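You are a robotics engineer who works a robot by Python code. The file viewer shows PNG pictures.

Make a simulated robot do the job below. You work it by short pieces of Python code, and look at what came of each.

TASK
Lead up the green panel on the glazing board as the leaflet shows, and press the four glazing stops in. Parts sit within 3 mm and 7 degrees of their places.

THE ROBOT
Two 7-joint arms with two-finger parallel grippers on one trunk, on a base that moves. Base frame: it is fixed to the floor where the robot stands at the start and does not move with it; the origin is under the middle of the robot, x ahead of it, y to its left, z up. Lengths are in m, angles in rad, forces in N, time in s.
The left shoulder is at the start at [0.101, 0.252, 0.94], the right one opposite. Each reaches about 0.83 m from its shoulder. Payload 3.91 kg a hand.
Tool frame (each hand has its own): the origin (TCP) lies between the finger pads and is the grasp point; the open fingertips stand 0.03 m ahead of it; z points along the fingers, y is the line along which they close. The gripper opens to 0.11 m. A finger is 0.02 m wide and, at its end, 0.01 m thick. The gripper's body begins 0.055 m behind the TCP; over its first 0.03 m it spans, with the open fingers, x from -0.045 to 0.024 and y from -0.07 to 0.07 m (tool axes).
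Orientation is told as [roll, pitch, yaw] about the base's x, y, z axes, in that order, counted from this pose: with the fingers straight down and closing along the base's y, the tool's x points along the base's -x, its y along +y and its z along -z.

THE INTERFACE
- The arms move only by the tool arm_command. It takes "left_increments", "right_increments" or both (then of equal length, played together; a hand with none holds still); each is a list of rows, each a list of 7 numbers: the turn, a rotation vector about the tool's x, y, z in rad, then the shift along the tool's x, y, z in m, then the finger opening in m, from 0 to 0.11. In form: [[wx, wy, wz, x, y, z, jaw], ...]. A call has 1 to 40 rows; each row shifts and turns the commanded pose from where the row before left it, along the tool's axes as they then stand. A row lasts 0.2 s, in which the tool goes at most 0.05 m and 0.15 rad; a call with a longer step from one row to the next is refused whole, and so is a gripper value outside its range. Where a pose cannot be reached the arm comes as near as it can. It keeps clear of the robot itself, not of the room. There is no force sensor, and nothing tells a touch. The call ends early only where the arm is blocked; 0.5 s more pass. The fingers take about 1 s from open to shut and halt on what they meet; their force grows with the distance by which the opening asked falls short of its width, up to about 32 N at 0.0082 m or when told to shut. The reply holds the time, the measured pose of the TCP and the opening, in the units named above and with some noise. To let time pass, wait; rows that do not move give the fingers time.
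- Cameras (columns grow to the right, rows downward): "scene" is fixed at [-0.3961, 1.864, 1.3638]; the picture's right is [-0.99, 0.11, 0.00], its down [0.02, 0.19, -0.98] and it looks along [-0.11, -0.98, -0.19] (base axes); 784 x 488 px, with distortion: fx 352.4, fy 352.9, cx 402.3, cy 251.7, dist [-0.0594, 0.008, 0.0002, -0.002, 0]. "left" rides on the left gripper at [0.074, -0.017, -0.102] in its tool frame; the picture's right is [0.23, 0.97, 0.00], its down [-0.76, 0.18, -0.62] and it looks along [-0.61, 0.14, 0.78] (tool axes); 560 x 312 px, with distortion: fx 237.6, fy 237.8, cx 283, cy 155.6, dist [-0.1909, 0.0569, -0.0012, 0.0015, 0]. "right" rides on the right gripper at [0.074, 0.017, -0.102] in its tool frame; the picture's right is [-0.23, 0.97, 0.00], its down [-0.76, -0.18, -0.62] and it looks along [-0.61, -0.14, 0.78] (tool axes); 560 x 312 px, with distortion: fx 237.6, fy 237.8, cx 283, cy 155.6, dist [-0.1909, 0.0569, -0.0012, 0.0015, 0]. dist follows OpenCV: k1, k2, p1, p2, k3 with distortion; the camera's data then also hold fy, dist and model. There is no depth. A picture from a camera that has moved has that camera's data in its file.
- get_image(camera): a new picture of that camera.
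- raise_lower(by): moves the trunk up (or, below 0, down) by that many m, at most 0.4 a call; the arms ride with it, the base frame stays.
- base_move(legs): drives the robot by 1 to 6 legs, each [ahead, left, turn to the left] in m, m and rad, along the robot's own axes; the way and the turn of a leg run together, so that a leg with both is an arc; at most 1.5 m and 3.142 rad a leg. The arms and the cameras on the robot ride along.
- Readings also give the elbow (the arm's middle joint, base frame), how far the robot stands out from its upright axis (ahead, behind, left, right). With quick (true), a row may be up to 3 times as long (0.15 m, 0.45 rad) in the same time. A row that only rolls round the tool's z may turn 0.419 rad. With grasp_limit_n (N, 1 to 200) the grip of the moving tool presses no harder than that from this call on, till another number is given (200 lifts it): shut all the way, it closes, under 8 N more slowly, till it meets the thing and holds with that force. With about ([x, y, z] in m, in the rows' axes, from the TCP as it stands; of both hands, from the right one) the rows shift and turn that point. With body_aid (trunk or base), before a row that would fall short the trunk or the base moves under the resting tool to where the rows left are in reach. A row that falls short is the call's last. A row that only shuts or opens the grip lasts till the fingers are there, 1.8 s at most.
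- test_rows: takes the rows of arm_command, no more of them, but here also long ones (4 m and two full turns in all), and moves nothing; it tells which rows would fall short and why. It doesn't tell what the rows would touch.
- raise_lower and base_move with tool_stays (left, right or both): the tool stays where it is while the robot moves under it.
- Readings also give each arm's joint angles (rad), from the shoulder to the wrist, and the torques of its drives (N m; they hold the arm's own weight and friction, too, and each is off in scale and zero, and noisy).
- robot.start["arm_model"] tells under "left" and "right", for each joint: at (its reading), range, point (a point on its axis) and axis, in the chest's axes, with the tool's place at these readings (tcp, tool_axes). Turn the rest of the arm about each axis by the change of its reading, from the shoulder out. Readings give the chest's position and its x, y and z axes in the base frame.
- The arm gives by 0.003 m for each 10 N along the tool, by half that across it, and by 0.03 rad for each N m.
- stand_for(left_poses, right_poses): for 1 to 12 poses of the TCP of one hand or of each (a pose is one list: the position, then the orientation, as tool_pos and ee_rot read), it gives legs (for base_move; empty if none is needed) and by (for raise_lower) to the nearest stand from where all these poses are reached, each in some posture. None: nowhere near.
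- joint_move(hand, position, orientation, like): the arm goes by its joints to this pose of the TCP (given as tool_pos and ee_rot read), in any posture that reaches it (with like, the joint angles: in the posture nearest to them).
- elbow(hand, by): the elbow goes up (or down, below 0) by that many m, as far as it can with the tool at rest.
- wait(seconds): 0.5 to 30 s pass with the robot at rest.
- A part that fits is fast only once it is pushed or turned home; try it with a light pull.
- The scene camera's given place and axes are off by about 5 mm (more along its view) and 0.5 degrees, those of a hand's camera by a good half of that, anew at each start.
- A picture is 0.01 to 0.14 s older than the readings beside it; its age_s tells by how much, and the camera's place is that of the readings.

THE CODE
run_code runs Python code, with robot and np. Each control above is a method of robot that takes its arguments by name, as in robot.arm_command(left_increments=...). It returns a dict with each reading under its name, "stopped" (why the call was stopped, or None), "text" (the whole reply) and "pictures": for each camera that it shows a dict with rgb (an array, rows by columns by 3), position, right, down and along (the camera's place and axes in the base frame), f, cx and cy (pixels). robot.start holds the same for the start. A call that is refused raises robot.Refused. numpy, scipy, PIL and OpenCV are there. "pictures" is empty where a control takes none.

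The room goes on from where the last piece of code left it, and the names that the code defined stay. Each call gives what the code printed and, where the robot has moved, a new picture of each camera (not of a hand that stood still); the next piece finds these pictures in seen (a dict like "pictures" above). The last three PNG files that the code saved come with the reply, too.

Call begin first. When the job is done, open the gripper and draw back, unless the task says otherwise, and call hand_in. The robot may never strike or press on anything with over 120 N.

Request:
begin()

```text
The code runs in /workdir/runs/start0.
t: 0.0
left_tool_pos: [0.4964, 0.0408, 1.1086]
left_ee_rot: [0.001, 0.0, 0.002]
left_finger_gap: 0.1099
left_joint angles: [2.934, 0.161, -1.473, 1.127, 2.14, -2.011, 1.134]
left_joint torques: [15.66, 1.42, 7.56, -3.28, -0.23, -0.01, -0.13]
left_elbow: [0.3578, 0.2795, 1.1535]
right_tool_pos: [0.3532, -0.315, 1.1745]
right_ee_rot: [0.001, -0.001, 0.001]
right_finger_gap: 0.11
right_joint angles: [0.695, 2.457, 0.696, 1.559, -0.553, 2.011, -2.569]
right_joint torques: [9.6, 6.03, 4.23, -4.81, 0.02, -0.02, 0.02]
right_elbow: [0.1249, -0.4475, 1.2108]
trunk travel left (down, up): [-0.2, 0.314]
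robot x, y, heading: [-0.0022, 0.0005, 0.001]
stands out: [0.545, 0.324, 0.346, 0.528]
chest position: [0.0852, 0.0007, 0.9542]
chest axes: [[0.7774, 0.0, -0.629], [0.0, 1.0, 0.0], [0.629, 0.0, 0.7774]]
at 0 s; pictures: scene, right, left
```

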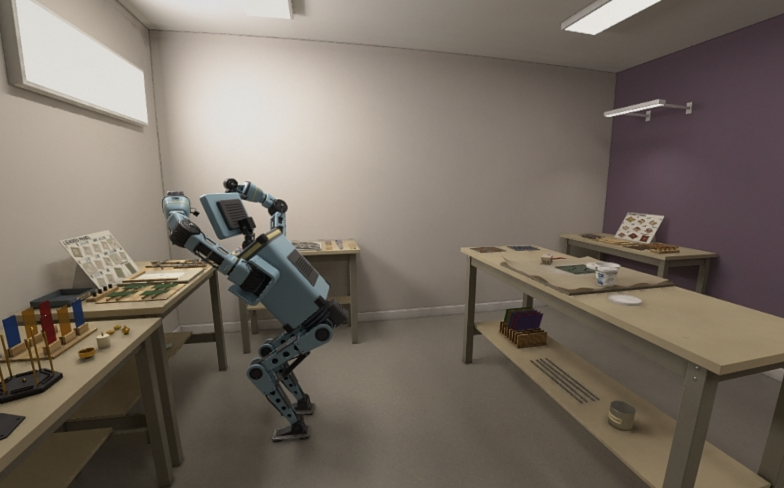

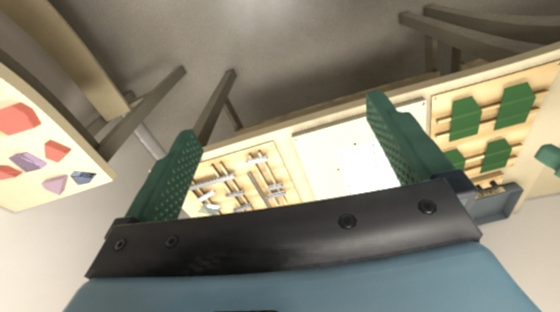

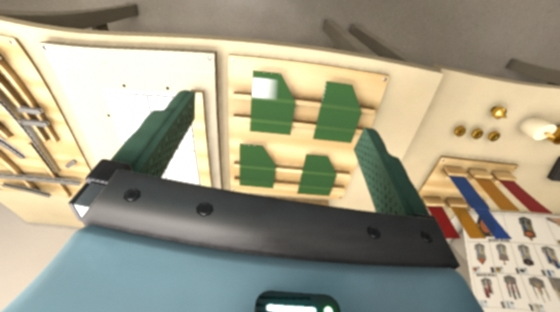

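```python
import cv2, os, json
from PIL import Image
print(os.getcwd())
s=robot.start
print(s.keys())
for k,v in s['pictures'].items():
    print(k,{a:(b if a!='rgb' else b.shape) for a,b in v.items()})
print(s['arm_model'])
im=s['pictures']['scene']['rgb']
Image.fromarray(im[170:370,0:300]).resize((1200,800),Image.LANCZOS).save('a.png')
Image.fromarray(s['pictures']['left']['rgb']).resize((1400,780),Image.LANCZOS).save('b.png')
Image.fromarray(s['pictures']['right']['rgb']).resize((1400,780),Image.LANCZOS).save('c.png')
```

```text
/workdir/runs/start0
dict_keys(['stopped', 'text', 't', 'left_tool_pos', 'left_ee_rot', 'left_finger_gap', 'left_joint angles', 'left_joint torques', 'left_elbow', 'right_tool_pos', 'right_ee_rot', 'right_finger_gap', 'right_joint angles', 'right_joint torques', 'right_elbow', 'trunk travel left (down, up)', 'robot x, y, heading', 'stands out', 'chest position', 'chest axes', 'pictures', 'arm_model'])
scene {'position': array([-0.3961,  1.864 ,  1.3638]), 'right': array([-0.994 ,  0.1097,  0.    ]), 'down': array([ 0.021 ,  0.1901, -0.9815]), 'along': array([-0.1077, -0.9756, -0.1913]), 'f': 352.4, 'cx': 402.3, 'cy': 251.7, 'fy': 352.9, 'dist': array([-0.0594,  0.008 ,  0.0002, -0.002 ,  0.    ]), 'model': 'radial', 'age_s': 0.024, 'rgb': (488, 784, 3)}
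right {'position': array([ 0.2808, -0.298 ,  1.2772]), 'right': array([ 0.228 ,  0.9736, -0.001 ]), 'down': array([ 0.7622, -0.1778,  0.6225]), 'along': array([ 0.6059, -0.1427, -0.7826]), 'f': 237.6, 'cx': 283.0, 'cy': 155.6, 'fy': 237.8, 'dist': array([-0.1909,  0.0569, -0.0012,  0.0015,  0.    ]), 'model': 'radial', 'age_s': 0.033, 'rgb': (312, 560, 3)}
left {'position': array([0.4216, 0.0255, 1.2106]), 'right': array([-2.281e-01,  9.736e-01, -1.000e-04]), 'down': array([0.7616, 0.1785, 0.623 ]), 'along': array([ 0.6066,  0.142 , -0.7822]), 'f': 237.6, 'cx': 283.0, 'cy': 155.6, 'fy': 237.8, 'dist': array([-0.1909,  0.0569, -0.0012,  0.0015,  0.    ]), 'model': 'radial', 'age_s': 0.027, 'rgb': (312, 560, 3)}
{'left': {'at': [2.93355, 0.15987, -1.47306, 1.12818, 2.13995, -2.0101, 1.13464], 'range': [[-1.15192, 2.96706], [-0.40143, 2.56563], [-2.56563, 2.56563], [0.03491, 2.51327], [-2.86234, 2.86234], [-2.00713, 2.00713], [-3.00197, 3.00197]], 'point': [[0.02, 0.182, 0.0], [0.02, 0.252, 0.0], [0.0404, 0.2679, 0.0964], [0.086, 0.2755, 0.3267], [0.0953, 0.2119, 0.4069], [0.1017, 0.0407, 0.5264], [0.1363, 0.0407, 0.4836]], 'axis': [[0.0, -1.0, 0.0], [-0.9784, 0.0, 0.2065], [-0.2039, -0.1592, -0.966], [0.977, -0.0963, -0.1903], [-0.0307, 0.8196, -0.5721], [-0.7043, -0.4238, -0.5694], [-0.6288, 0.0004, 0.7775]], 'slides': [False, False, False, False, False, False, False], 'tcp': [0.2212, 0.0406, 0.3787], 'tool_axes': [[-0.7775, -0.0015, -0.6288], [-0.001, 1.0, -0.0012], [0.6288, -0.0004, -0.7775]]}, 'right': {'at': [0.69377, 2.4576, 0.69691, 1.55875, -0.55344, 2.00992, -2.56965], 'range': [[-1.15192, 2.96706], [-0.40143, 2.56563], [-2.56563, 2.56563], [0.03491, 2.51327], [-2.86234, 2.86234], [-2.00713, 2.00713], [-3.00197, 3.00197]], 'point': [[0.02, -0.182, 0.0], [0.02, -0.252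, 0.0], [-0.0295, -0.3151, 0.0595], [-0.135, -0.4474, 0.2224], [-0.1182, -0.4183, 0.3195], [-0.0504, -0.316, 0.4886], [-0.0158, -0.316, 0.4458]], 'axis': [[0.0, -1.0, 0.0], [-0.7688, 0.0, -0.6395], [-0.4956, -0.6319, 0.5959], [-0.8033, 0.5944, -0.0379], [0.3242, 0.4898, 0.8093], [-0.4207, 0.8409, -0.3403], [0.629, 0.0001, -0.7774]], 'slides': [False, False, False, False, False, False, False], 'tcp': [0.0691, -0.316, 0.3409], 'tool_axes': [[-0.7774, 0.0001, -0.629], [0.0, 1.0, 0.0001], [0.629, 0.0001, -0.7774]]}}
at 0 s; pictures: a.png, b.png, c.png
```

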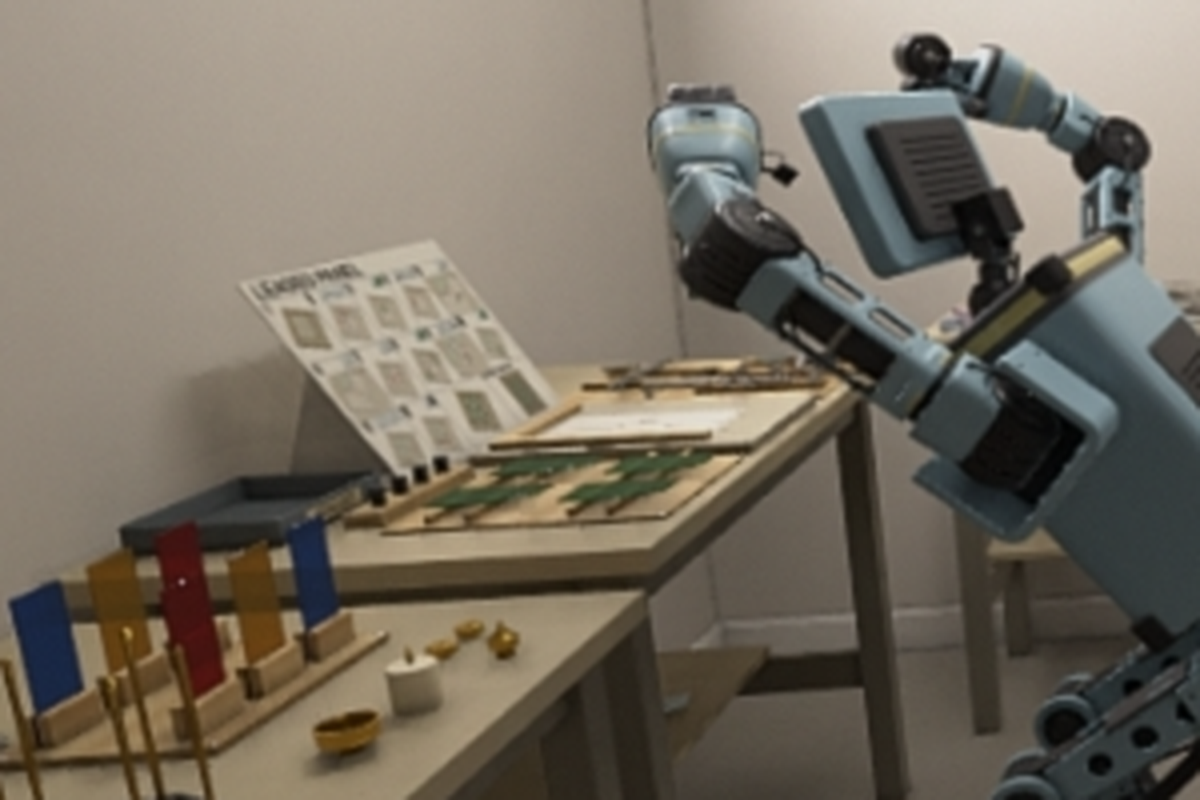

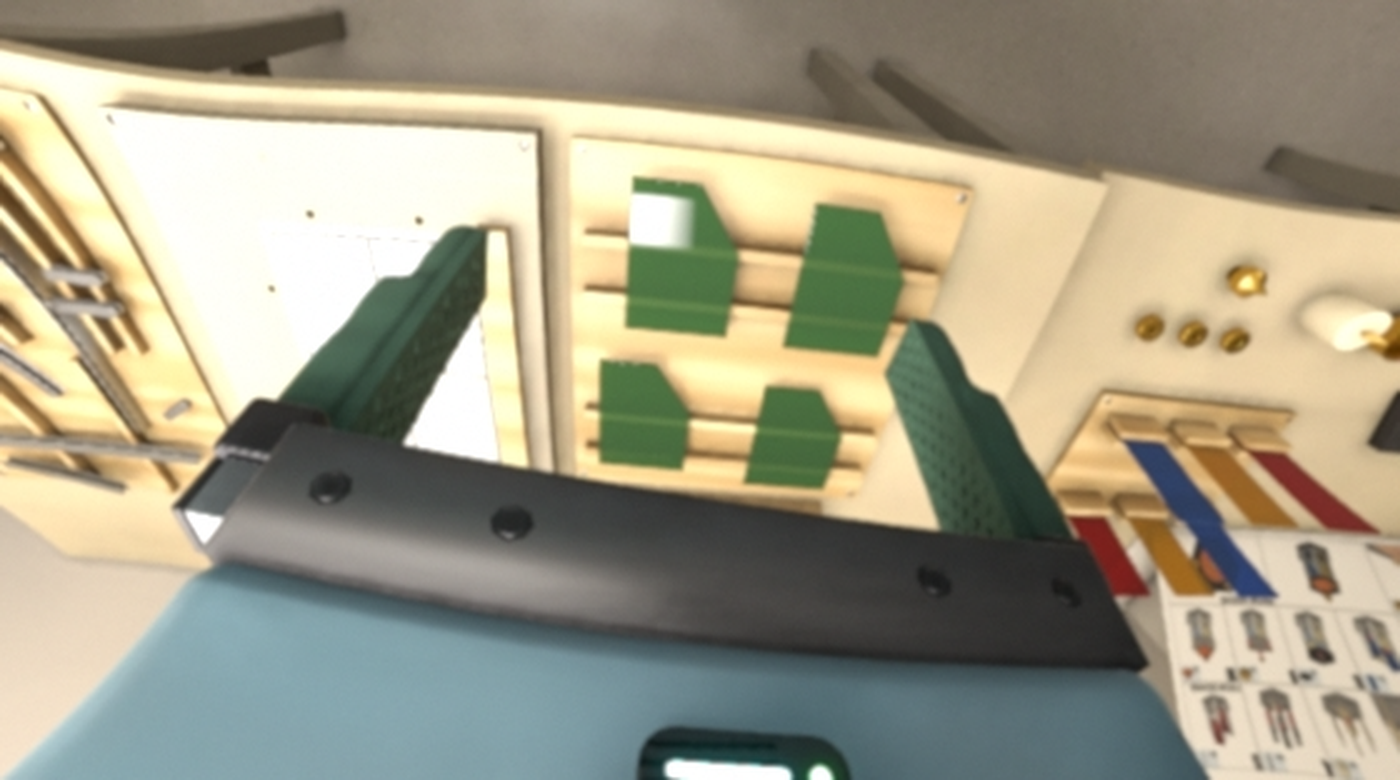

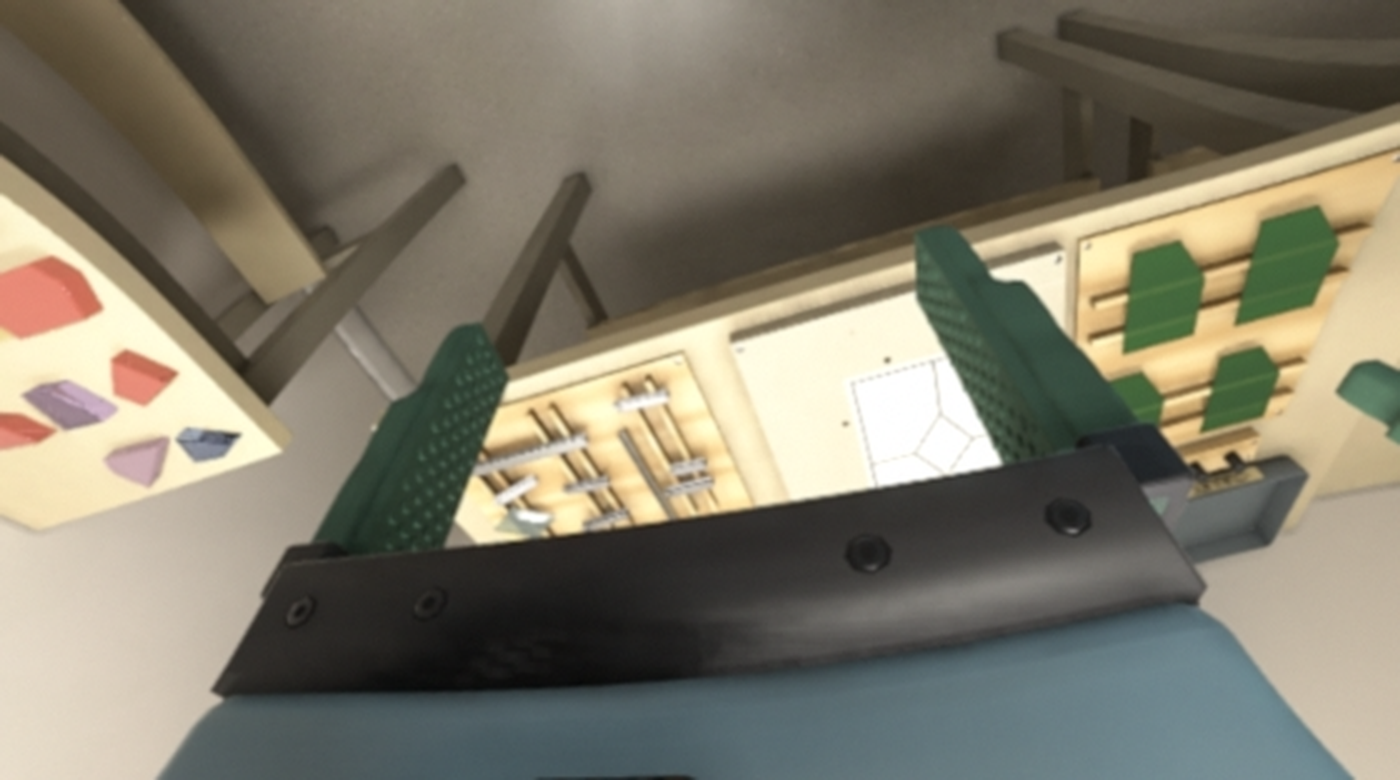

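```python
from scipy.spatial.transform import Rotation as Rot
np.set_printoptions(precision=4,suppress=True,linewidth=160)
R0=np.diag([-1.,1,-1])
def rpy2R(r): return Rot.from_euler('xyz',r).as_matrix()@R0
def R2rpy(R): return Rot.from_matrix(R@R0.T).as_euler('xyz')
def camK(p): return np.array([[p['f'],0,p['cx']],[0,p['fy'],p['cy']],[0,0,1.]])
def camR(p):
    R=np.array([p['right'],p['down'],p['along']]).T
    U,_,Vt=np.linalg.svd(R); return U@Vt
def ray(p,uv):
    uv=np.array(uv,float).reshape(-1,1,2)
    n=cv2.undistortPointsIter(uv,camK(p),np.array(p['dist']),None,None,(cv2.TERM_CRITERIA_COUNT|cv2.TERM_CRITERIA_EPS,100,1e-10)).reshape(-1,2)
    d=np.c_[n,np.ones(len(n))]@camR(p).T
    return d/np.linalg.norm(d,axis=1)[:,None]
def proj(p,P):
    P=np.array(P,float).reshape(-1,3)
    c=(P-p['position'])@camR(p)
    z=np.where(c[:,2]>1e-4,c[:,2],np.nan)
    x=c[:,0]/z;y=c[:,1]/z
    k1,k2,p1,p2,k3=p['dist'];r2=x*x+y*y
    g=1+k1*r2+k2*r2*r2+k3*r2**3
    xd=x*g+2*p1*x*y+p2*(r2+2*x*x);yd=y*g+p1*(r2+2*y*y)+2*p2*x*y
    return np.c_[p['f']*xd+p['cx'],p['fy']*yd+p['cy']]
def onz(p,uv,z):
    d=ray(p,uv);t=(z-p['position'][2])/d[:,2]
    return p['position']+d*t[:,None]
def tri(obs):
    A=np.zeros((3,3));b=np.zeros(3)
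    for p,uv in obs:
        d=ray(p,uv)[0];M=np.eye(3)-np.outer(d,d);A+=M;b+=M@p['position']
    X=np.linalg.solve(A,b)
    return X,[np.round(proj(p,X)[0]-np.array(uv),1) for p,uv in obs]
L=s['pictures']['left'];Rr=s['pictures']['right'];S=s['pictures']['scene']
print(tri([(L,(110/2.5,118/2.5)),(Rr,(740/2.5,349/2.5))]))
print(tri([(L,(524/2.5,146/2.5)),(Rr,(1058/2.5,260/2.5))]))
print(tri([(L,(310/2.5,214/2.5)),(Rr,(887/2.5,360/2.5))]))
print(tri([(L,(271/2.5,288/2.5)),(Rr,(845/2.5,424/2.5))]))
print(tri([(L,(633/2.5,178/2.5)),(Rr,(1133/2.5,250/2.5))]))
print(tri([(L,(962/2.5,198/2.5)),(Rr,(1397/2.5,158/2.5))]))
for uv in [(237/4,283/4+170),(432/4,240/4+170),(555/4,400/4+170),(400/4,480/4+170)]:
    d=ray(S,uv)[0]; print(d,[S['position']+d*(y-S['position'][1])/d[1] for y in (0,-0.3)])
```

```text
(array([ 0.5734, -0.3378,  0.8503]), [array([-0.2,  0.5]), array([ 0. , -0.4])])
(array([ 0.5427, -0.0608,  0.8519]), [array([-0.1,  0.3]), array([ 0. , -0.2])])
(array([ 0.6157, -0.211 ,  0.8491]), [array([-0.1,  0.3]), array([ 0. , -0.3])])
(array([ 0.6842, -0.2552,  0.8489]), [array([-0.2,  0.5]), array([ 0. , -0.4])])
(array([0.5481, 0.0085, 0.851 ]), [array([ 0.4, -0.7]), array([-0.1,  0.6])])
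(array([0.5143, 0.2202, 0.839 ]), [array([-0.4,  0.4]), array([ 0.6, -0.6])])
[ 0.6344 -0.765  -0.1112] [array([1.1496, 0.    , 1.0928]), array([ 1.3984, -0.3   ,  1.0492])]
[ 0.5673 -0.8177 -0.097 ] [array([0.8971, 0.    , 1.1426]), array([ 1.1053, -0.3   ,  1.107 ])]
[ 0.5211 -0.8314 -0.1929] [array([0.7723, 0.    , 0.9313]), array([ 0.9603, -0.3   ,  0.8617])]
[ 0.5806 -0.7826 -0.2247] [array([0.9867, 0.    , 0.8287]), array([ 1.2092, -0.3   ,  0.7426])]
at 0 s; pictures: none, as the robot has not moved
```

```python
state={'last':s}
def upd(r):
    state['last']=r; return r
def pose(h,r=None):
    r=r or state['last']
    return np.array(r[h+'_tool_pos']),rpy2R(r[h+'_ee_rot'])
jaw={'left':0.11,'right':0.11}
def mkrows(p0,Ra,p1,Rb,j,step=0.04,rstep=0.12,n=None):
    rv=Rot.from_matrix(Ra.T@Rb).as_rotvec()
    if n is None: n=max(1,int(np.ceil(max(np.linalg.norm(p1-p0)/step,np.linalg.norm(rv)/rstep))))
    rows=[];R=Ra.copy()
    for i in range(n):
        d=R.T@(p1-p0)/n
        rows.append([*(rv/n),*d,j]);R=R@Rot.from_rotvec(rv/n).as_matrix()
    return [[float(x) for x in r] for r in rows]
def send(h,rows,**kw):
    r=None
    for i in range(0,len(rows),40):
        r=upd(robot.arm_command(**{h+'_increments':rows[i:i+40]},**kw))
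        if r['stopped']:
            print('STOPPED',r['stopped']);break
    return r
def show(h):
    r=state['last'];print(h,np.array(r[h+'_tool_pos']),np.degrees(r[h+'_ee_rot']).round(1),'gap',r[h+'_finger_gap'],'q',r[h+'_joint angles'])
def goto(h,p,R=None,j=None,step=0.04,rstep=0.12,**kw):
    p0,Ra=pose(h)
    if R is None:R=Ra
    R=np.array(R,float)
    if R.shape==(3,):R=rpy2R(np.radians(R))
    if j is not None: jaw[h]=j
    r=send(h,mkrows(p0,Ra,np.array(p,float),R,jaw[h],step,rstep),**kw)
    show(h);return r
def test(h,p,R):
    p0,Ra=pose(h);R=np.array(R,float)
    if R.shape==(3,):R=rpy2R(np.radians(R))
    return robot.test_rows(**{h+'_increments':mkrows(p0,Ra,np.array(p,float),R,jaw[h])})['text']
def pic(c):
    return robot.get_image(camera=c)['pictures'][c]
def big(p,name,sc=2.5,box=None,rot=False):
    im=p['rgb']
    if box: im=im[box[1]:box[3],box[0]:box[2]]
    im=cv2.resize(im,None,fx=sc,fy=sc,interpolation=cv2.INTER_CUBIC)
    if rot: im=im[::-1,::-1]
    Image.fromarray(np.ascontiguousarray(im)).save(name)
print(test('left',[0.70,-0.05,1.15],[0,-25,0]))
r=goto('left',[0.70,-0.05,1.15],[0,-25,0])
print(r['text'])
print(r['pictures'].keys())
```

```text
left hand would fall short: row 3, 4, 5, 6 (row 3: the arm would meet the robot's body; short by 0.016 m and 0.035 rad; no clear posture reaches the last pose from here; it does with the base 0.1 m ahead and 0.0 to the left and the trunk moved by 0.15; with body_aid the robot looks for a place from which the rows are in reach)
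left [0.5822 0.003  1.1265] [ -0.1 -10.4   0.1] gap 0.1099 q [2.936, -0.141, -1.529, 0.548, 1.876, -1.974, 0.764]
t: 1.1
left_tool_pos: [0.5822, 0.003, 1.1265]
left_ee_rot: [-0.001, -0.182, 0.002]
left_finger_gap: 0.1099
left_joint angles: [2.936, -0.141, -1.529, 0.548, 1.876, -1.974, 0.764]
left_joint torques: [17.32, 4.11, 5.44, -1.69, -0.34, 0.18, -0.09]
left_elbow: [0.3493, 0.1771, 1.1445]
left hand out of reach, approached as far as the arm can: row 3 (row 3: the arm would meet the robot's body; short by 0.017 m and 0.035 rad)
right_tool_pos: [0.3532, -0.3145, 1.1747]
right_ee_rot: [0.001, -0.001, 0.001]
right_finger_gap: 0.11
right_joint angles: [0.695, 2.457, 0.696, 1.559, -0.553, 2.011, -2.569]
right_joint torques: [9.47, 5.67, 4.23, -4.81, 0.02, -0.03, 0.01]
right_elbow: [0.1249, -0.4475, 1.2108]
left joints allow a turn about the tool's z of: [3.665, -0.175]
trunk travel left (down, up): [-0.2, 0.314]
robot x, y, heading: [-0.0022, 0.0006, 0.001]
stands out: [0.615, 0.324, 0.314, 0.528]
chest position: [0.0852, 0.0011, 0.9542]
chest axes: [[0.7775, -0.0002, -0.6289], [-0.0001, 1.0, -0.0003], [0.6289, 0.0003, 0.7775]]
dict_keys([])
at 1 s; pictures: scene, left
```

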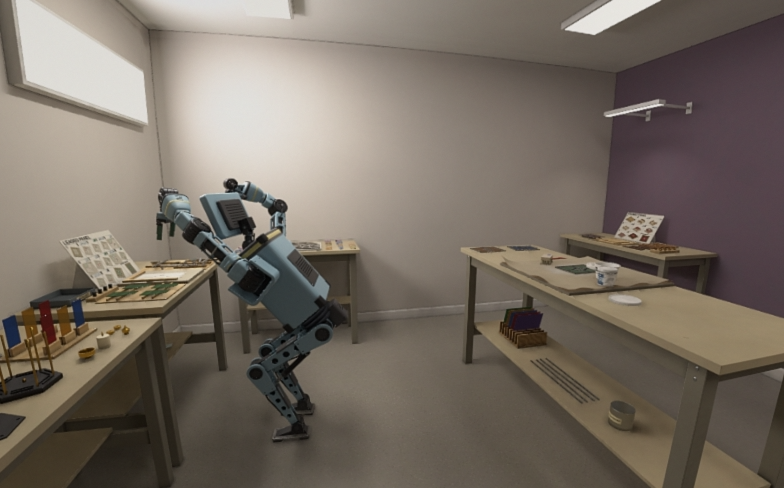

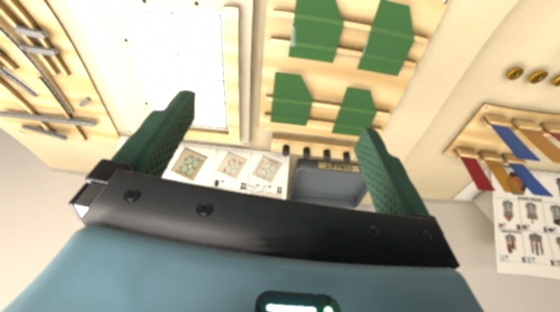

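```python
def P(p,r): return [*map(float,p),*map(float,np.radians(r))]
print(robot.stand_for(left_poses=[P([0.75,-0.1,1.1],[0,-30,0]),P([0.7,-0.18,0.88],[0,0,0]),P([0.85,0.05,0.9],[0,0,0]),P([0.6,0.15,0.88],[0,0,0])],
  right_poses=[P([0.7,-0.18,0.88],[0,0,0]),P([0.8,-0.6,0.88],[0,0,0]),P([0.6,-0.45,0.88],[0,0,0])])['text'])
r=upd(robot.raise_lower(by=0.2));print(r['text'])
```

```text
legs: [[0.225, -0.225, 0.0]]
by: 0.0
t: 2.5
left_tool_pos: [0.5823, 0.002, 1.1621]
left_ee_rot: [-0.002, -0.187, 0.002]
left_finger_gap: 0.1099
left_joint angles: [2.878, -0.195, -1.457, 0.431, 1.766, -1.993, 0.698]
left_joint torques: [17.6, 3.33, 4.91, -1.7, -0.29, 0.08, -0.17]
left_elbow: [0.346, 0.1557, 1.1756]
left hand out of reach, approached as far as the arm can: row 1 (row 1: the arm would meet the robot's body; short by 0.163 m and 0.0 rad)
right_tool_pos: [0.3543, -0.3167, 1.211]
right_ee_rot: [0.001, 0.001, 0.001]
right_finger_gap: 0.11
right_joint angles: [0.641, 2.473, 0.689, 1.534, -0.559, 2.004, -2.59]
right_joint torques: [11.04, 6.34, 4.43, -5.06, 0.06, 0.07, 0.01]
right_elbow: [0.1191, -0.4433, 1.2469]
trunk travel left (down, up): [-0.237, 0.277]
robot x, y, heading: [-0.0022, 0.0005, 0.001]
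stands out: [0.616, 0.322, 0.317, 0.524]
chest position: [0.0769, 0.0007, 0.9887]
chest axes: [[0.7985, 0.0001, -0.602], [0.0, 1.0, 0.0001], [0.602, -0.0001, 0.7985]]
at 3 s; pictures: scene, right, left
```

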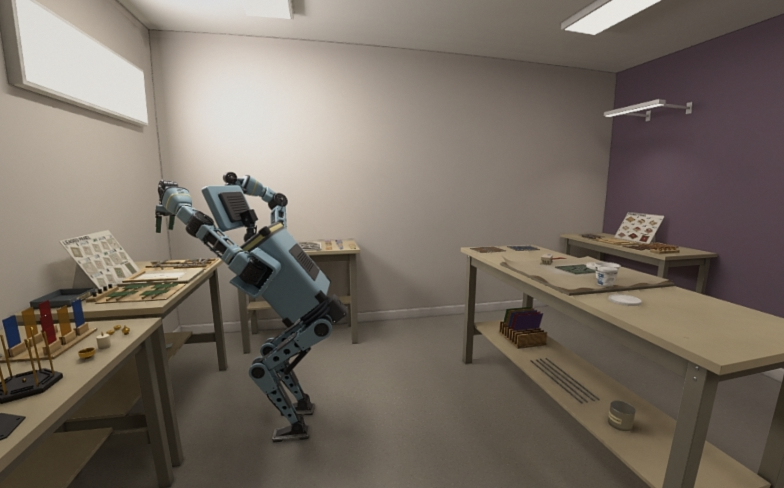

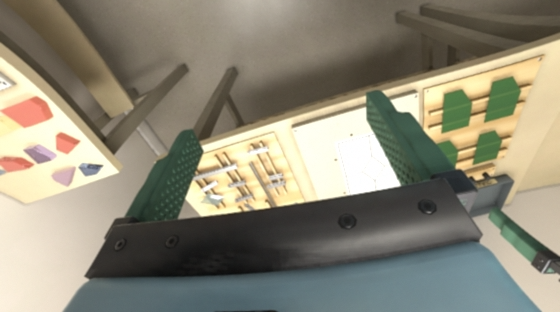

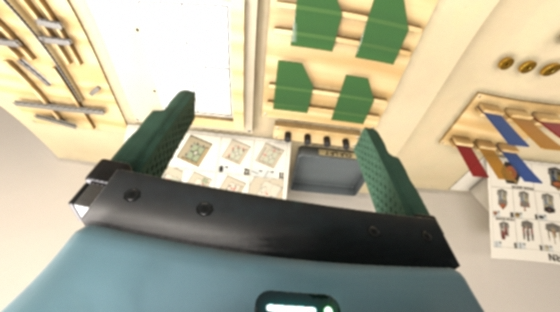

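```python
r=goto('left',[0.46,0.2,1.12],[0,-10,0])
r=upd(robot.raise_lower(by=0.17));print(r['text'])
```

```text
left [0.4584 0.2013 1.1187] [-0.1 -9.9  0. ] gap 0.1099 q [2.812, 0.681, -1.326, 1.696, 2.002, -2.012, 1.157]
t: 7.0
left_tool_pos: [0.4625, 0.2003, 1.2894]
left_ee_rot: [0.003, -0.167, 0.001]
left_finger_gap: 0.1099
left_joint angles: [2.628, 0.625, -1.374, 1.555, 1.95, -2.012, 1.052]
left_joint torques: [15.18, -2.59, 8.31, -3.02, -0.25, 0.0, -0.16]
left_elbow: [0.2953, 0.4234, 1.3146]
right_tool_pos: [0.3541, -0.3173, 1.3814]
right_ee_rot: [0.001, 0.001, -0.001]
right_finger_gap: 0.11
right_joint angles: [0.347, 2.498, 0.737, 1.44, -0.602, 2.009, -2.615]
right_joint torques: [13.25, 6.19, 4.75, -4.97, 0.07, 0.0, 0.01]
right_elbow: [0.1151, -0.4372, 1.4193]
trunk travel left (down, up): [-0.407, 0.107]
robot x, y, heading: [-0.0022, 0.0005, 0.001]
stands out: [0.496, 0.288, 0.496, 0.516]
chest position: [0.0451, -0.0008, 1.153]
chest axes: [[0.8979, 0.0, -0.4402], [0.0, 1.0, 0.0001], [0.4402, -0.0001, 0.8979]]
at 7 s; pictures: scene, right, left
```

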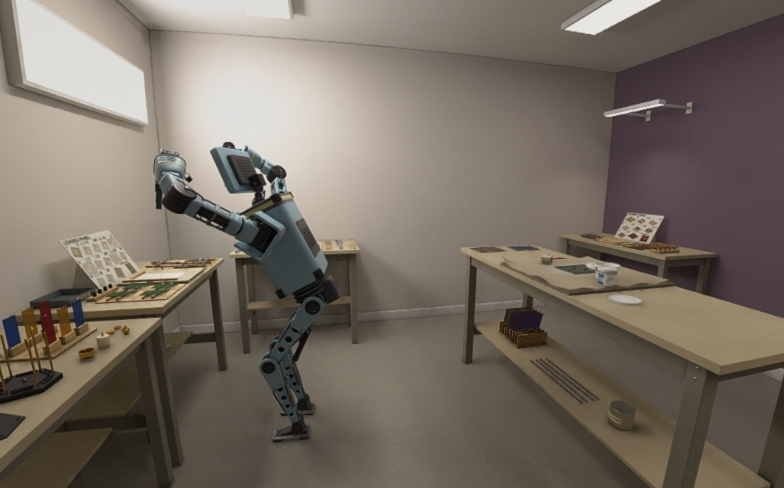

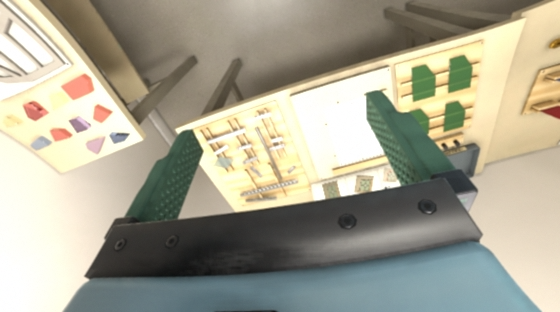

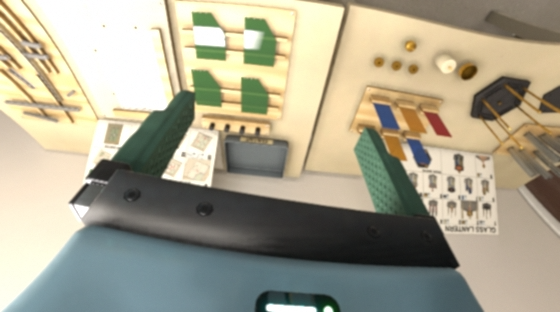

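```python
r=upd(robot.base_move(legs=[[0.25,-0.2,0]]));print(r['text'])
print(test('left',[0.75,-0.1,1.15],[0,-30,0]))
print(test('right',[0.66,-0.55,1.15],[0,0,0]))
```

```text
t: 9.8
left_tool_pos: [0.7092, -0.0028, 1.2902]
left_ee_rot: [0.003, -0.168, 0.003]
left_finger_gap: 0.1099
left_joint angles: [2.63, 0.625, -1.372, 1.555, 1.95, -2.014, 1.052]
left_joint torques: [14.72, -2.42, 8.3, -2.89, -0.33, 0.0, -0.13]
left_elbow: [0.5414, 0.2249, 1.3115]
right_tool_pos: [0.6034, -0.5173, 1.3809]
right_ee_rot: [0.001, -0.001, 0.002]
right_finger_gap: 0.11
right_joint angles: [0.349, 2.498, 0.737, 1.438, -0.602, 2.011, -2.616]
right_joint torques: [11.99, 5.78, 4.53, -4.9, 0.07, 0.05, 0.01]
right_elbow: [0.3659, -0.6384, 1.4188]
trunk travel left (down, up): [-0.407, 0.107]
robot x, y, heading: [0.2524, -0.2013, 0.007]
stands out: [0.495, 0.288, 0.496, 0.516]
chest position: [0.2934, -0.2021, 1.1521]
chest axes: [[0.8978, 0.0028, -0.4403], [-0.0029, 1.0, 0.0003], [0.4403, 0.001, 0.8978]]
every row is in reach
every row is in reach
at 10 s; pictures: scene, right, left
```

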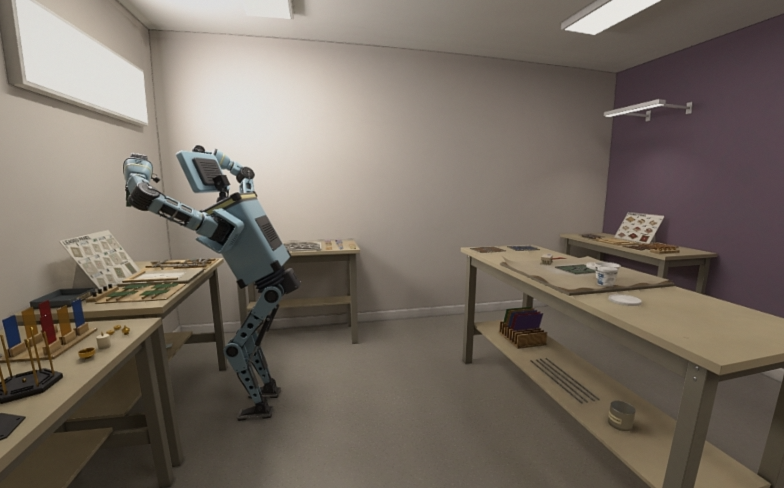

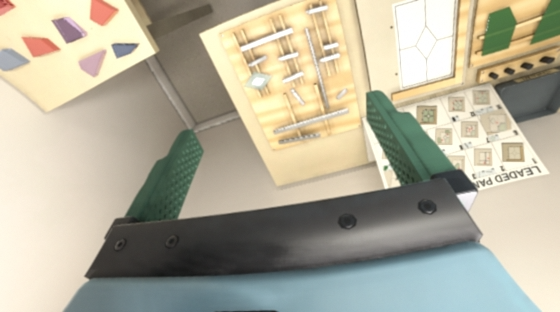

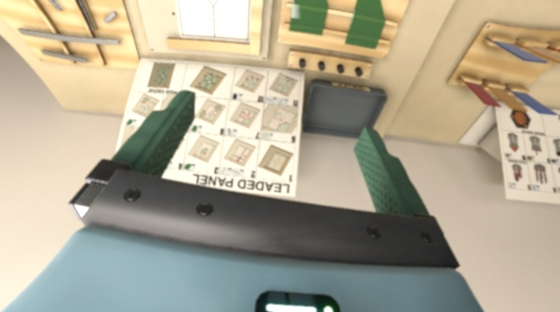

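```python
L=seen['left'];Rr=seen['right']
big(L,'a.png',4,(100,40,400,220),rot=True);big(Rr,'b.png',4,(340,0,560,200),rot=True)
print(tri([(L,(296,197)),(Rr,(549,173))]))
print(tri([(L,(304,71)),(Rr,(491,86))]))
print(onz(L,[(304,71),(140,58)],0.84))
```

```text
(array([1.0471, 0.101 , 1.0994]), [array([ 0. , -0.9]), array([0.5, 0.7])])
(array([0.8916, 0.077 , 0.8508]), [array([-0.7,  2.2]), array([ 0.1, -1.8])])
[[ 0.891   0.079   0.84  ]
 [ 0.9426 -0.3405  0.84  ]]
at 10 s; pictures: a.png, b.png
```

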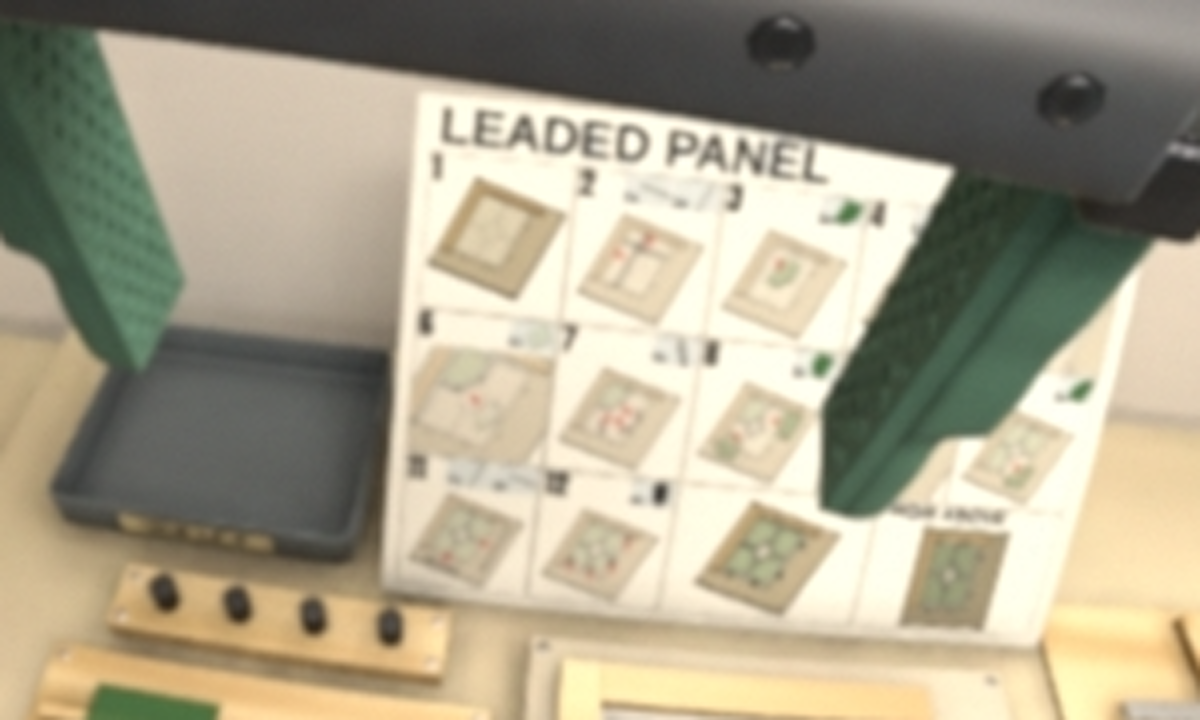

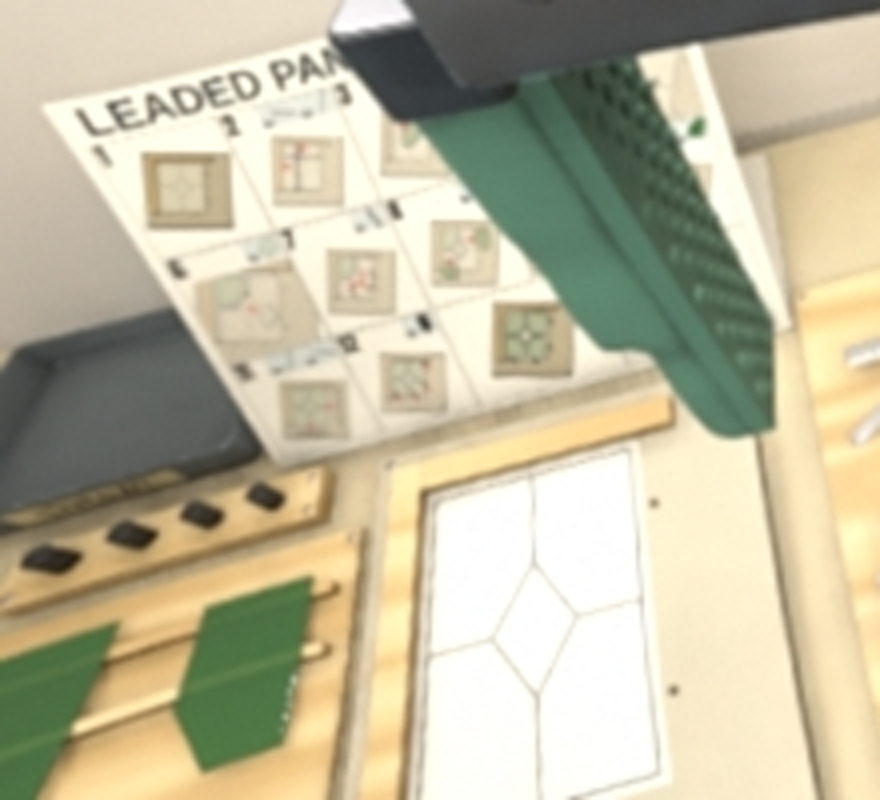

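```python
LO=np.array([0.891,0.079,0.84]);LU=np.array([0.0516,-0.4195,0]);LU/=np.linalg.norm(LU)
LV=np.array([1.0471,0.101,1.0994])-LO;LV-=LU*(LV@LU);LV/=np.linalg.norm(LV);LN=np.cross(LU,LV)
print(LU,LV,LN)
CAM={'left':np.array([0.074,-0.017,-0.102]),'right':np.array([0.074,0.017,-0.102])}
def planeview(p,O,U,V,u0,u1,v0,v1,res,interp=cv2.INTER_CUBIC):
    us=np.arange(u0,u1,res);vs=np.arange(v1,v0,-res)
    uu,vv=np.meshgrid(us,vs)
    Pw=O+uu.reshape(-1,1)*U+vv.reshape(-1,1)*V
    c=(Pw-p['position'])@camR(p)
    q=proj(p,Pw);bad=~(np.hypot(c[:,0],c[:,1])<1.9*c[:,2])
    q[bad]=-100
    q=np.nan_to_num(q,nan=-100).reshape(uu.shape+(2,)).astype(np.float32)
    return cv2.remap(p['rgb'],q[...,0],q[...,1],interp)
def save(im,n): Image.fromarray(np.ascontiguousarray(im)).save(n)
def leafpose(u,v,d=0.19,h='left'):
    R=rpy2R(np.radians([0,-38,7]))
    c=LO+u*LU+v*LV+d*LN
    p=c-R@CAM[h]
    tips=[p+R@np.array([a,b,0.03]) for a in(-.01,.01) for b in (-.065,.065)]
    return p,R,min((t-LO)@LN for t in tips),min(t[2] for t in tips)
for u,v in [(0.09,0.2),(0.09,0.08),(0.21,0.2),(0.33,0.2),(0.33,0.08)]:
    p,R,a,b=leafpose(u,v);print(p,a,b,test('left',p,R))
leaf=[]
p,R,a,b=leafpose(0.09,0.2)
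goto('left',p+np.array([-0.05,0,0.05]),R);goto('left',p,R)
L=pic('left');leaf.append(L)
save(planeview(L,LO,LU,LV,-0.01,0.25,0.08,0.31,0.00022),'a.png')
```

```text
[ 0.1221 -0.9925  0.    ] [0.5154 0.0634 0.8546] [-0.8482 -0.1043  0.5193]
[0.962  0.0142 1.0748] 0.036805450966284944 1.0449689335869226 every row is in reach
[0.9002 0.0066 0.9722] 0.03680545096628485 0.9424164179594505 every row is in reach
[ 0.9767 -0.1049  1.0748] 0.036805450966284944 1.0449689335869226 every row is in reach
[ 0.9913 -0.224   1.0748] 0.036805450966284875 1.0449689335869226 left hand would fall short: row 11 (row 11: the arm would meet the robot's body; short by 0.006 m and 0.0 rad; no clear posture reaches the last pose from here; it does with the base 0.1 m ahead and 0.0 to the left; it does with the tool turned by [-0.122, -0.209, -0.122] rad about the base axes; with body_aid the robot looks for a place from which the rows are in reach)
[ 0.9295 -0.2317  0.9722] 0.03680545096628488 0.9424164179594505 every row is in reach
left [0.9097 0.0167 1.127 ] [  0.1 -38.1   6.6] gap 0.1099 q [2.321, 0.635, -1.604, 1.534, 1.234, -1.372, 1.042]
left [0.9612 0.0119 1.0737] [  0.1 -38.    7.2] gap 0.1099 q [2.21, 0.529, -1.641, 1.318, 1.176, -1.239, 0.988]
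at 13 s; pictures: scene, left, a.png
```

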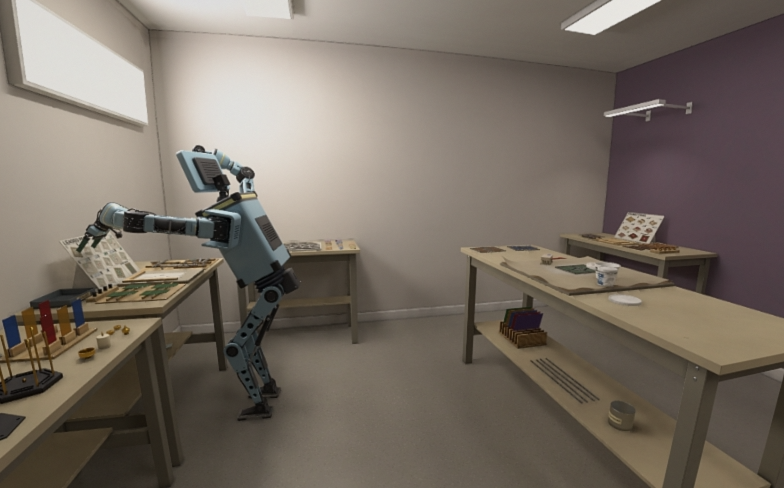

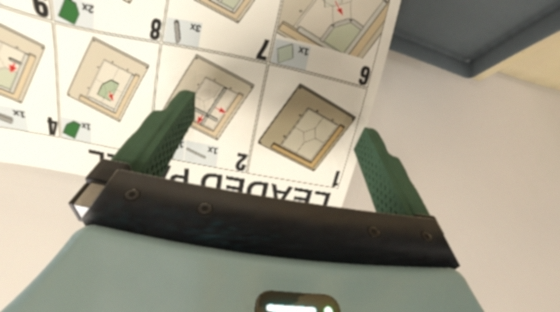

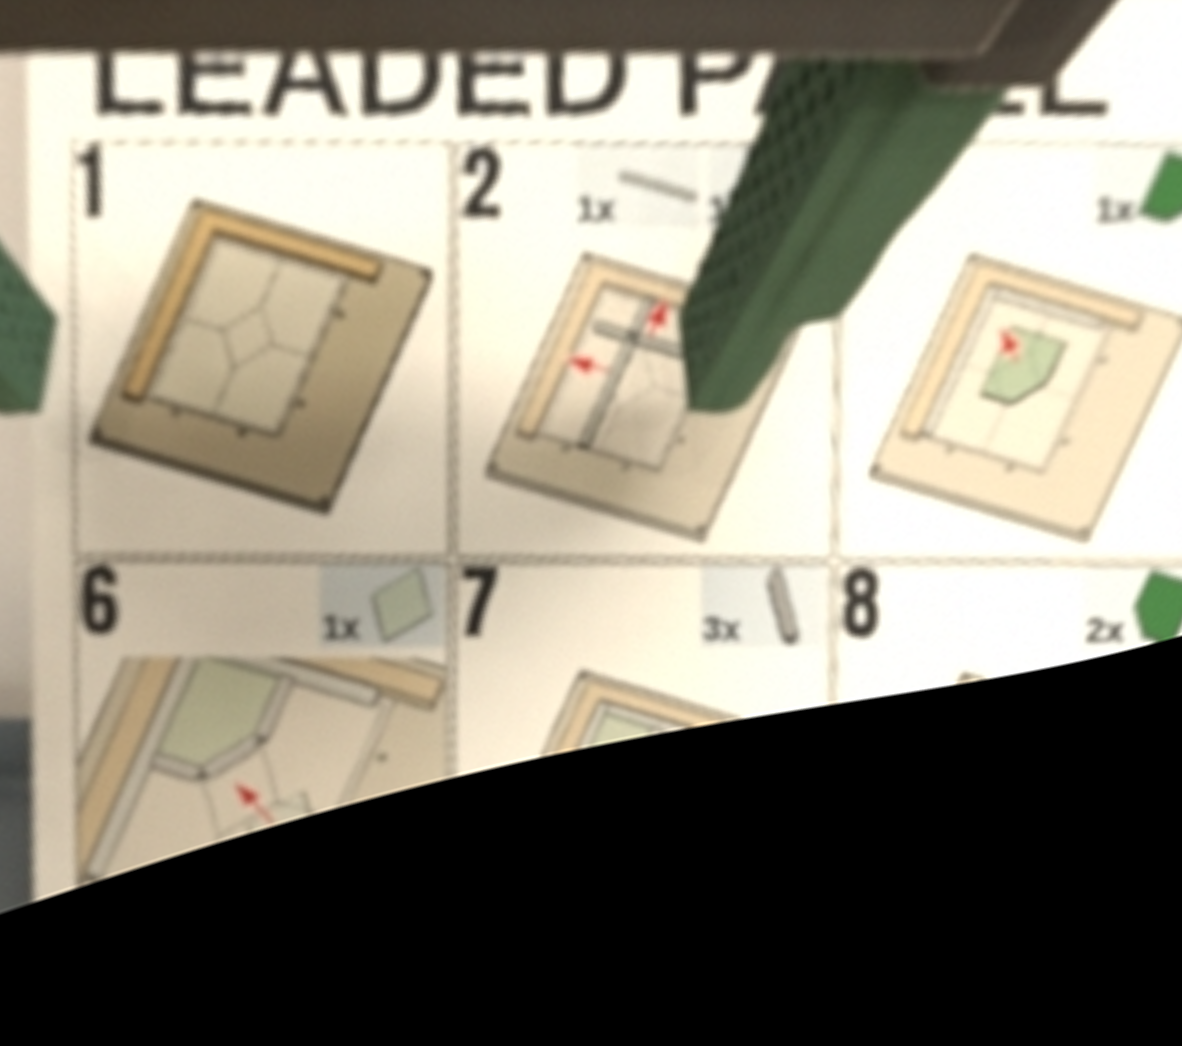

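```python
def scan(u,v,d=0.18,n=3):
    p,R,a,b=leafpose(u,v,d)
    goto('left',p,R)
    ps=[pic('left') for i in range(n)]
    q=dict(ps[0]);q['rgb']=np.mean([x['rgb'] for x in ps],0).astype(np.uint8)
    leaf.append(q);return q
def cell(q,i,row,res=0.00014):
    u0=0.003+0.084*i;v1=0.283-row*0.092
    return planeview(q,LO,LU,LV,u0,u0+0.095,v1-0.1,v1,res)
cells={}
for i in range(1,5):
    q=scan(0.05+0.084*i+0.012,0.205 if i<4 else 0.2);cells[(0,i)]=cell(q,i,0)
save(np.hstack([cells[(0,1)],cells[(0,2)]]),'a.png');save(np.hstack([cells[(0,3)],cells[(0,4)]]),'b.png')
```

```text
left [ 0.9834 -0.0401  1.0778] [ -0.6 -38.    7.7] gap 0.1099 q [2.197, 0.356, -1.642, 1.133, 1.192, -1.227, 0.984]
left [ 0.9895 -0.1207  1.0717] [  0.1 -37.9   6.8] gap 0.1099 q [2.171, 0.129, -1.614, 0.934, 1.162, -1.251, 0.993]
left [ 1.0001 -0.2025  1.0709] [  0.1 -37.9   6.6] gap 0.1099 q [2.149, -0.232, -1.564, 0.426, 1.162, -1.21, 0.841]
left [ 0.9999 -0.2042  1.0709] [  0.1 -38.    6.8] gap 0.1099 q [2.149, -0.237, -1.562, 0.417, 1.161, -1.21, 0.84]
at 16 s; pictures: scene, left, a.png, b.png
```

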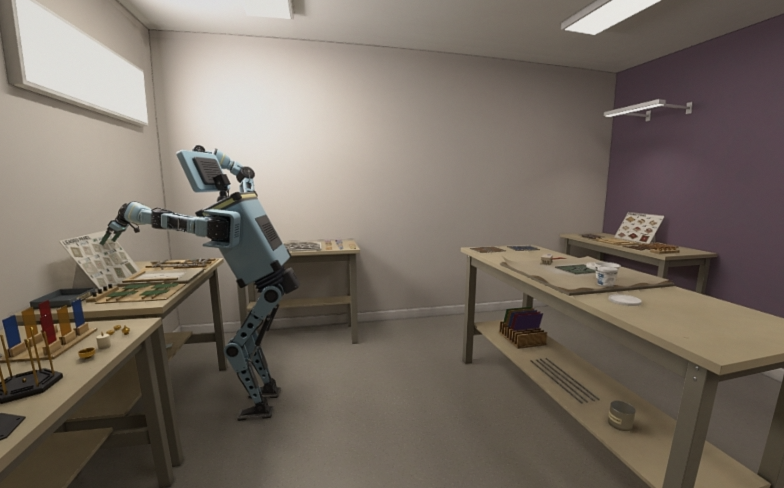

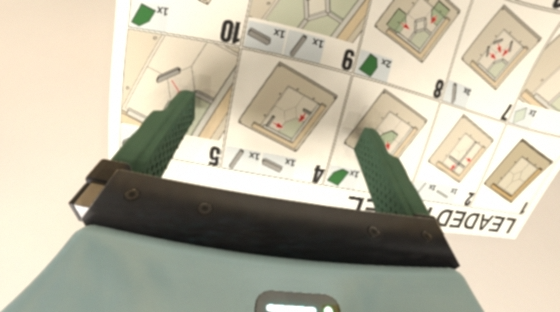

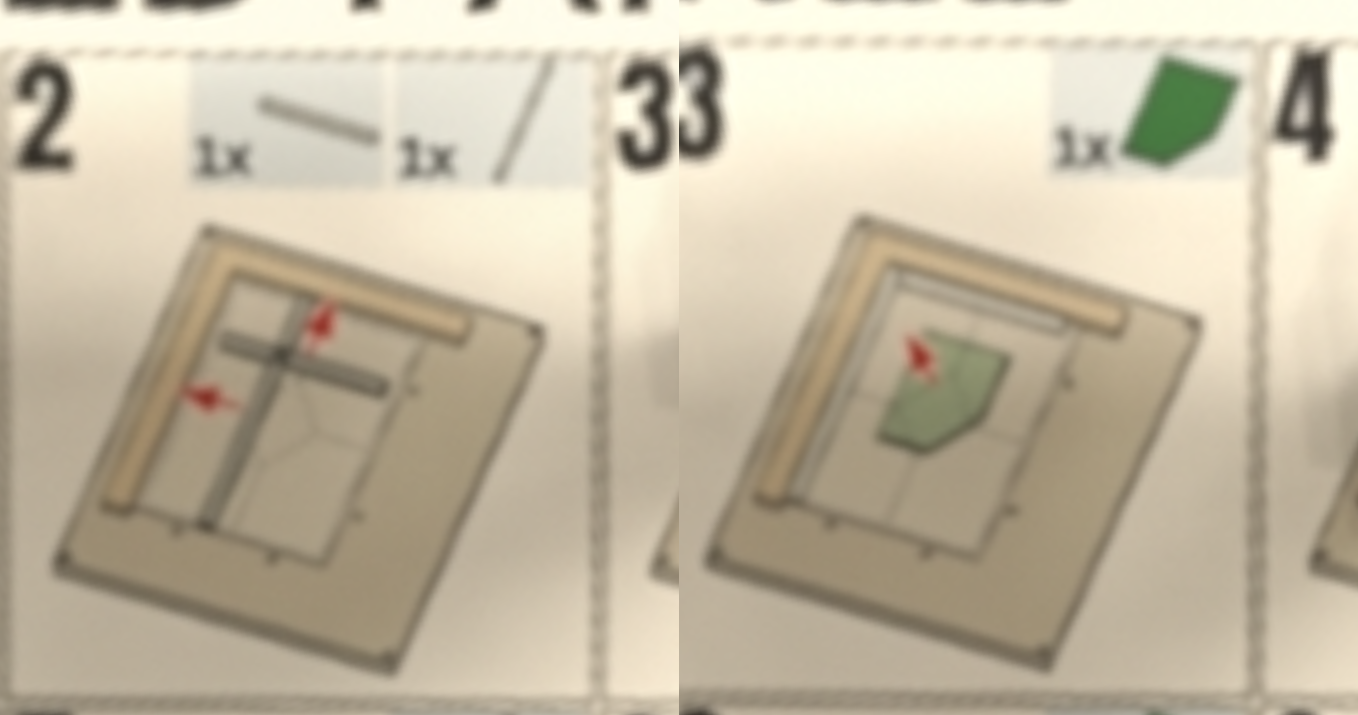

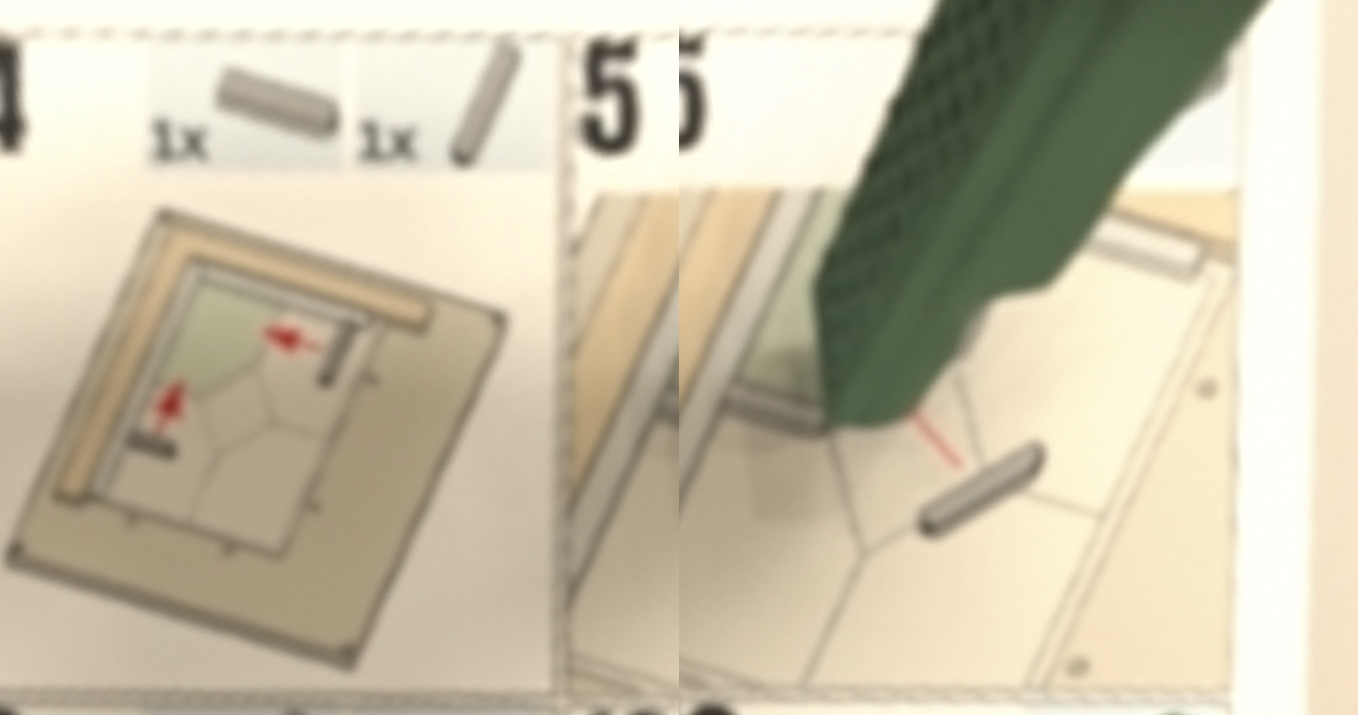

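```python
def cell(q,i,row,res=0.00015):
    u0=0.0+0.0815*i;v1=0.283-row*0.091
    return planeview(q,LO,LU,LV,u0,u0+0.1,v1-0.1,v1,res)
for i in [3,2,1,0]:
    q=scan(0.05+0.082*i+0.012,0.115);cells[(1,i)]=cell(q,i,1)
    if i==3: cells[(0,4)]=cell(q,4,0);cells[(1,4)]=cell(q,4,1)
save(np.hstack([cells[(0,4)],cells[(1,4)]]),'c.png')
save(np.hstack([cells[(1,0)],cells[(1,1)]]),'a.png');save(np.hstack([cells[(1,2)],cells[(1,3)]]),'b.png')
```

```text
left [ 0.9513 -0.2071  0.9968] [  0.  -38.2   6.8] gap 0.1099 q [2.077, -0.009, -1.689, 0.991, 1.059, -1.237, 1.237]
left [ 0.9446 -0.1243  0.9966] [  0.2 -38.1   7.2] gap 0.1099 q [2.135, 0.243, -1.742, 1.269, 1.077, -1.222, 1.281]
left [ 0.9342 -0.0461  0.9972] [  0.2 -38.1   7.2] gap 0.1099 q [2.149, 0.461, -1.749, 1.445, 1.066, -1.196, 1.246]
left [0.9225 0.038  0.9973] [ -0.5 -37.9   6.9] gap 0.1099 q [2.166, 0.686, -1.759, 1.564, 1.084, -1.131, 1.145]
at 20 s; pictures: scene, left, c.png, a.png, b.png
```

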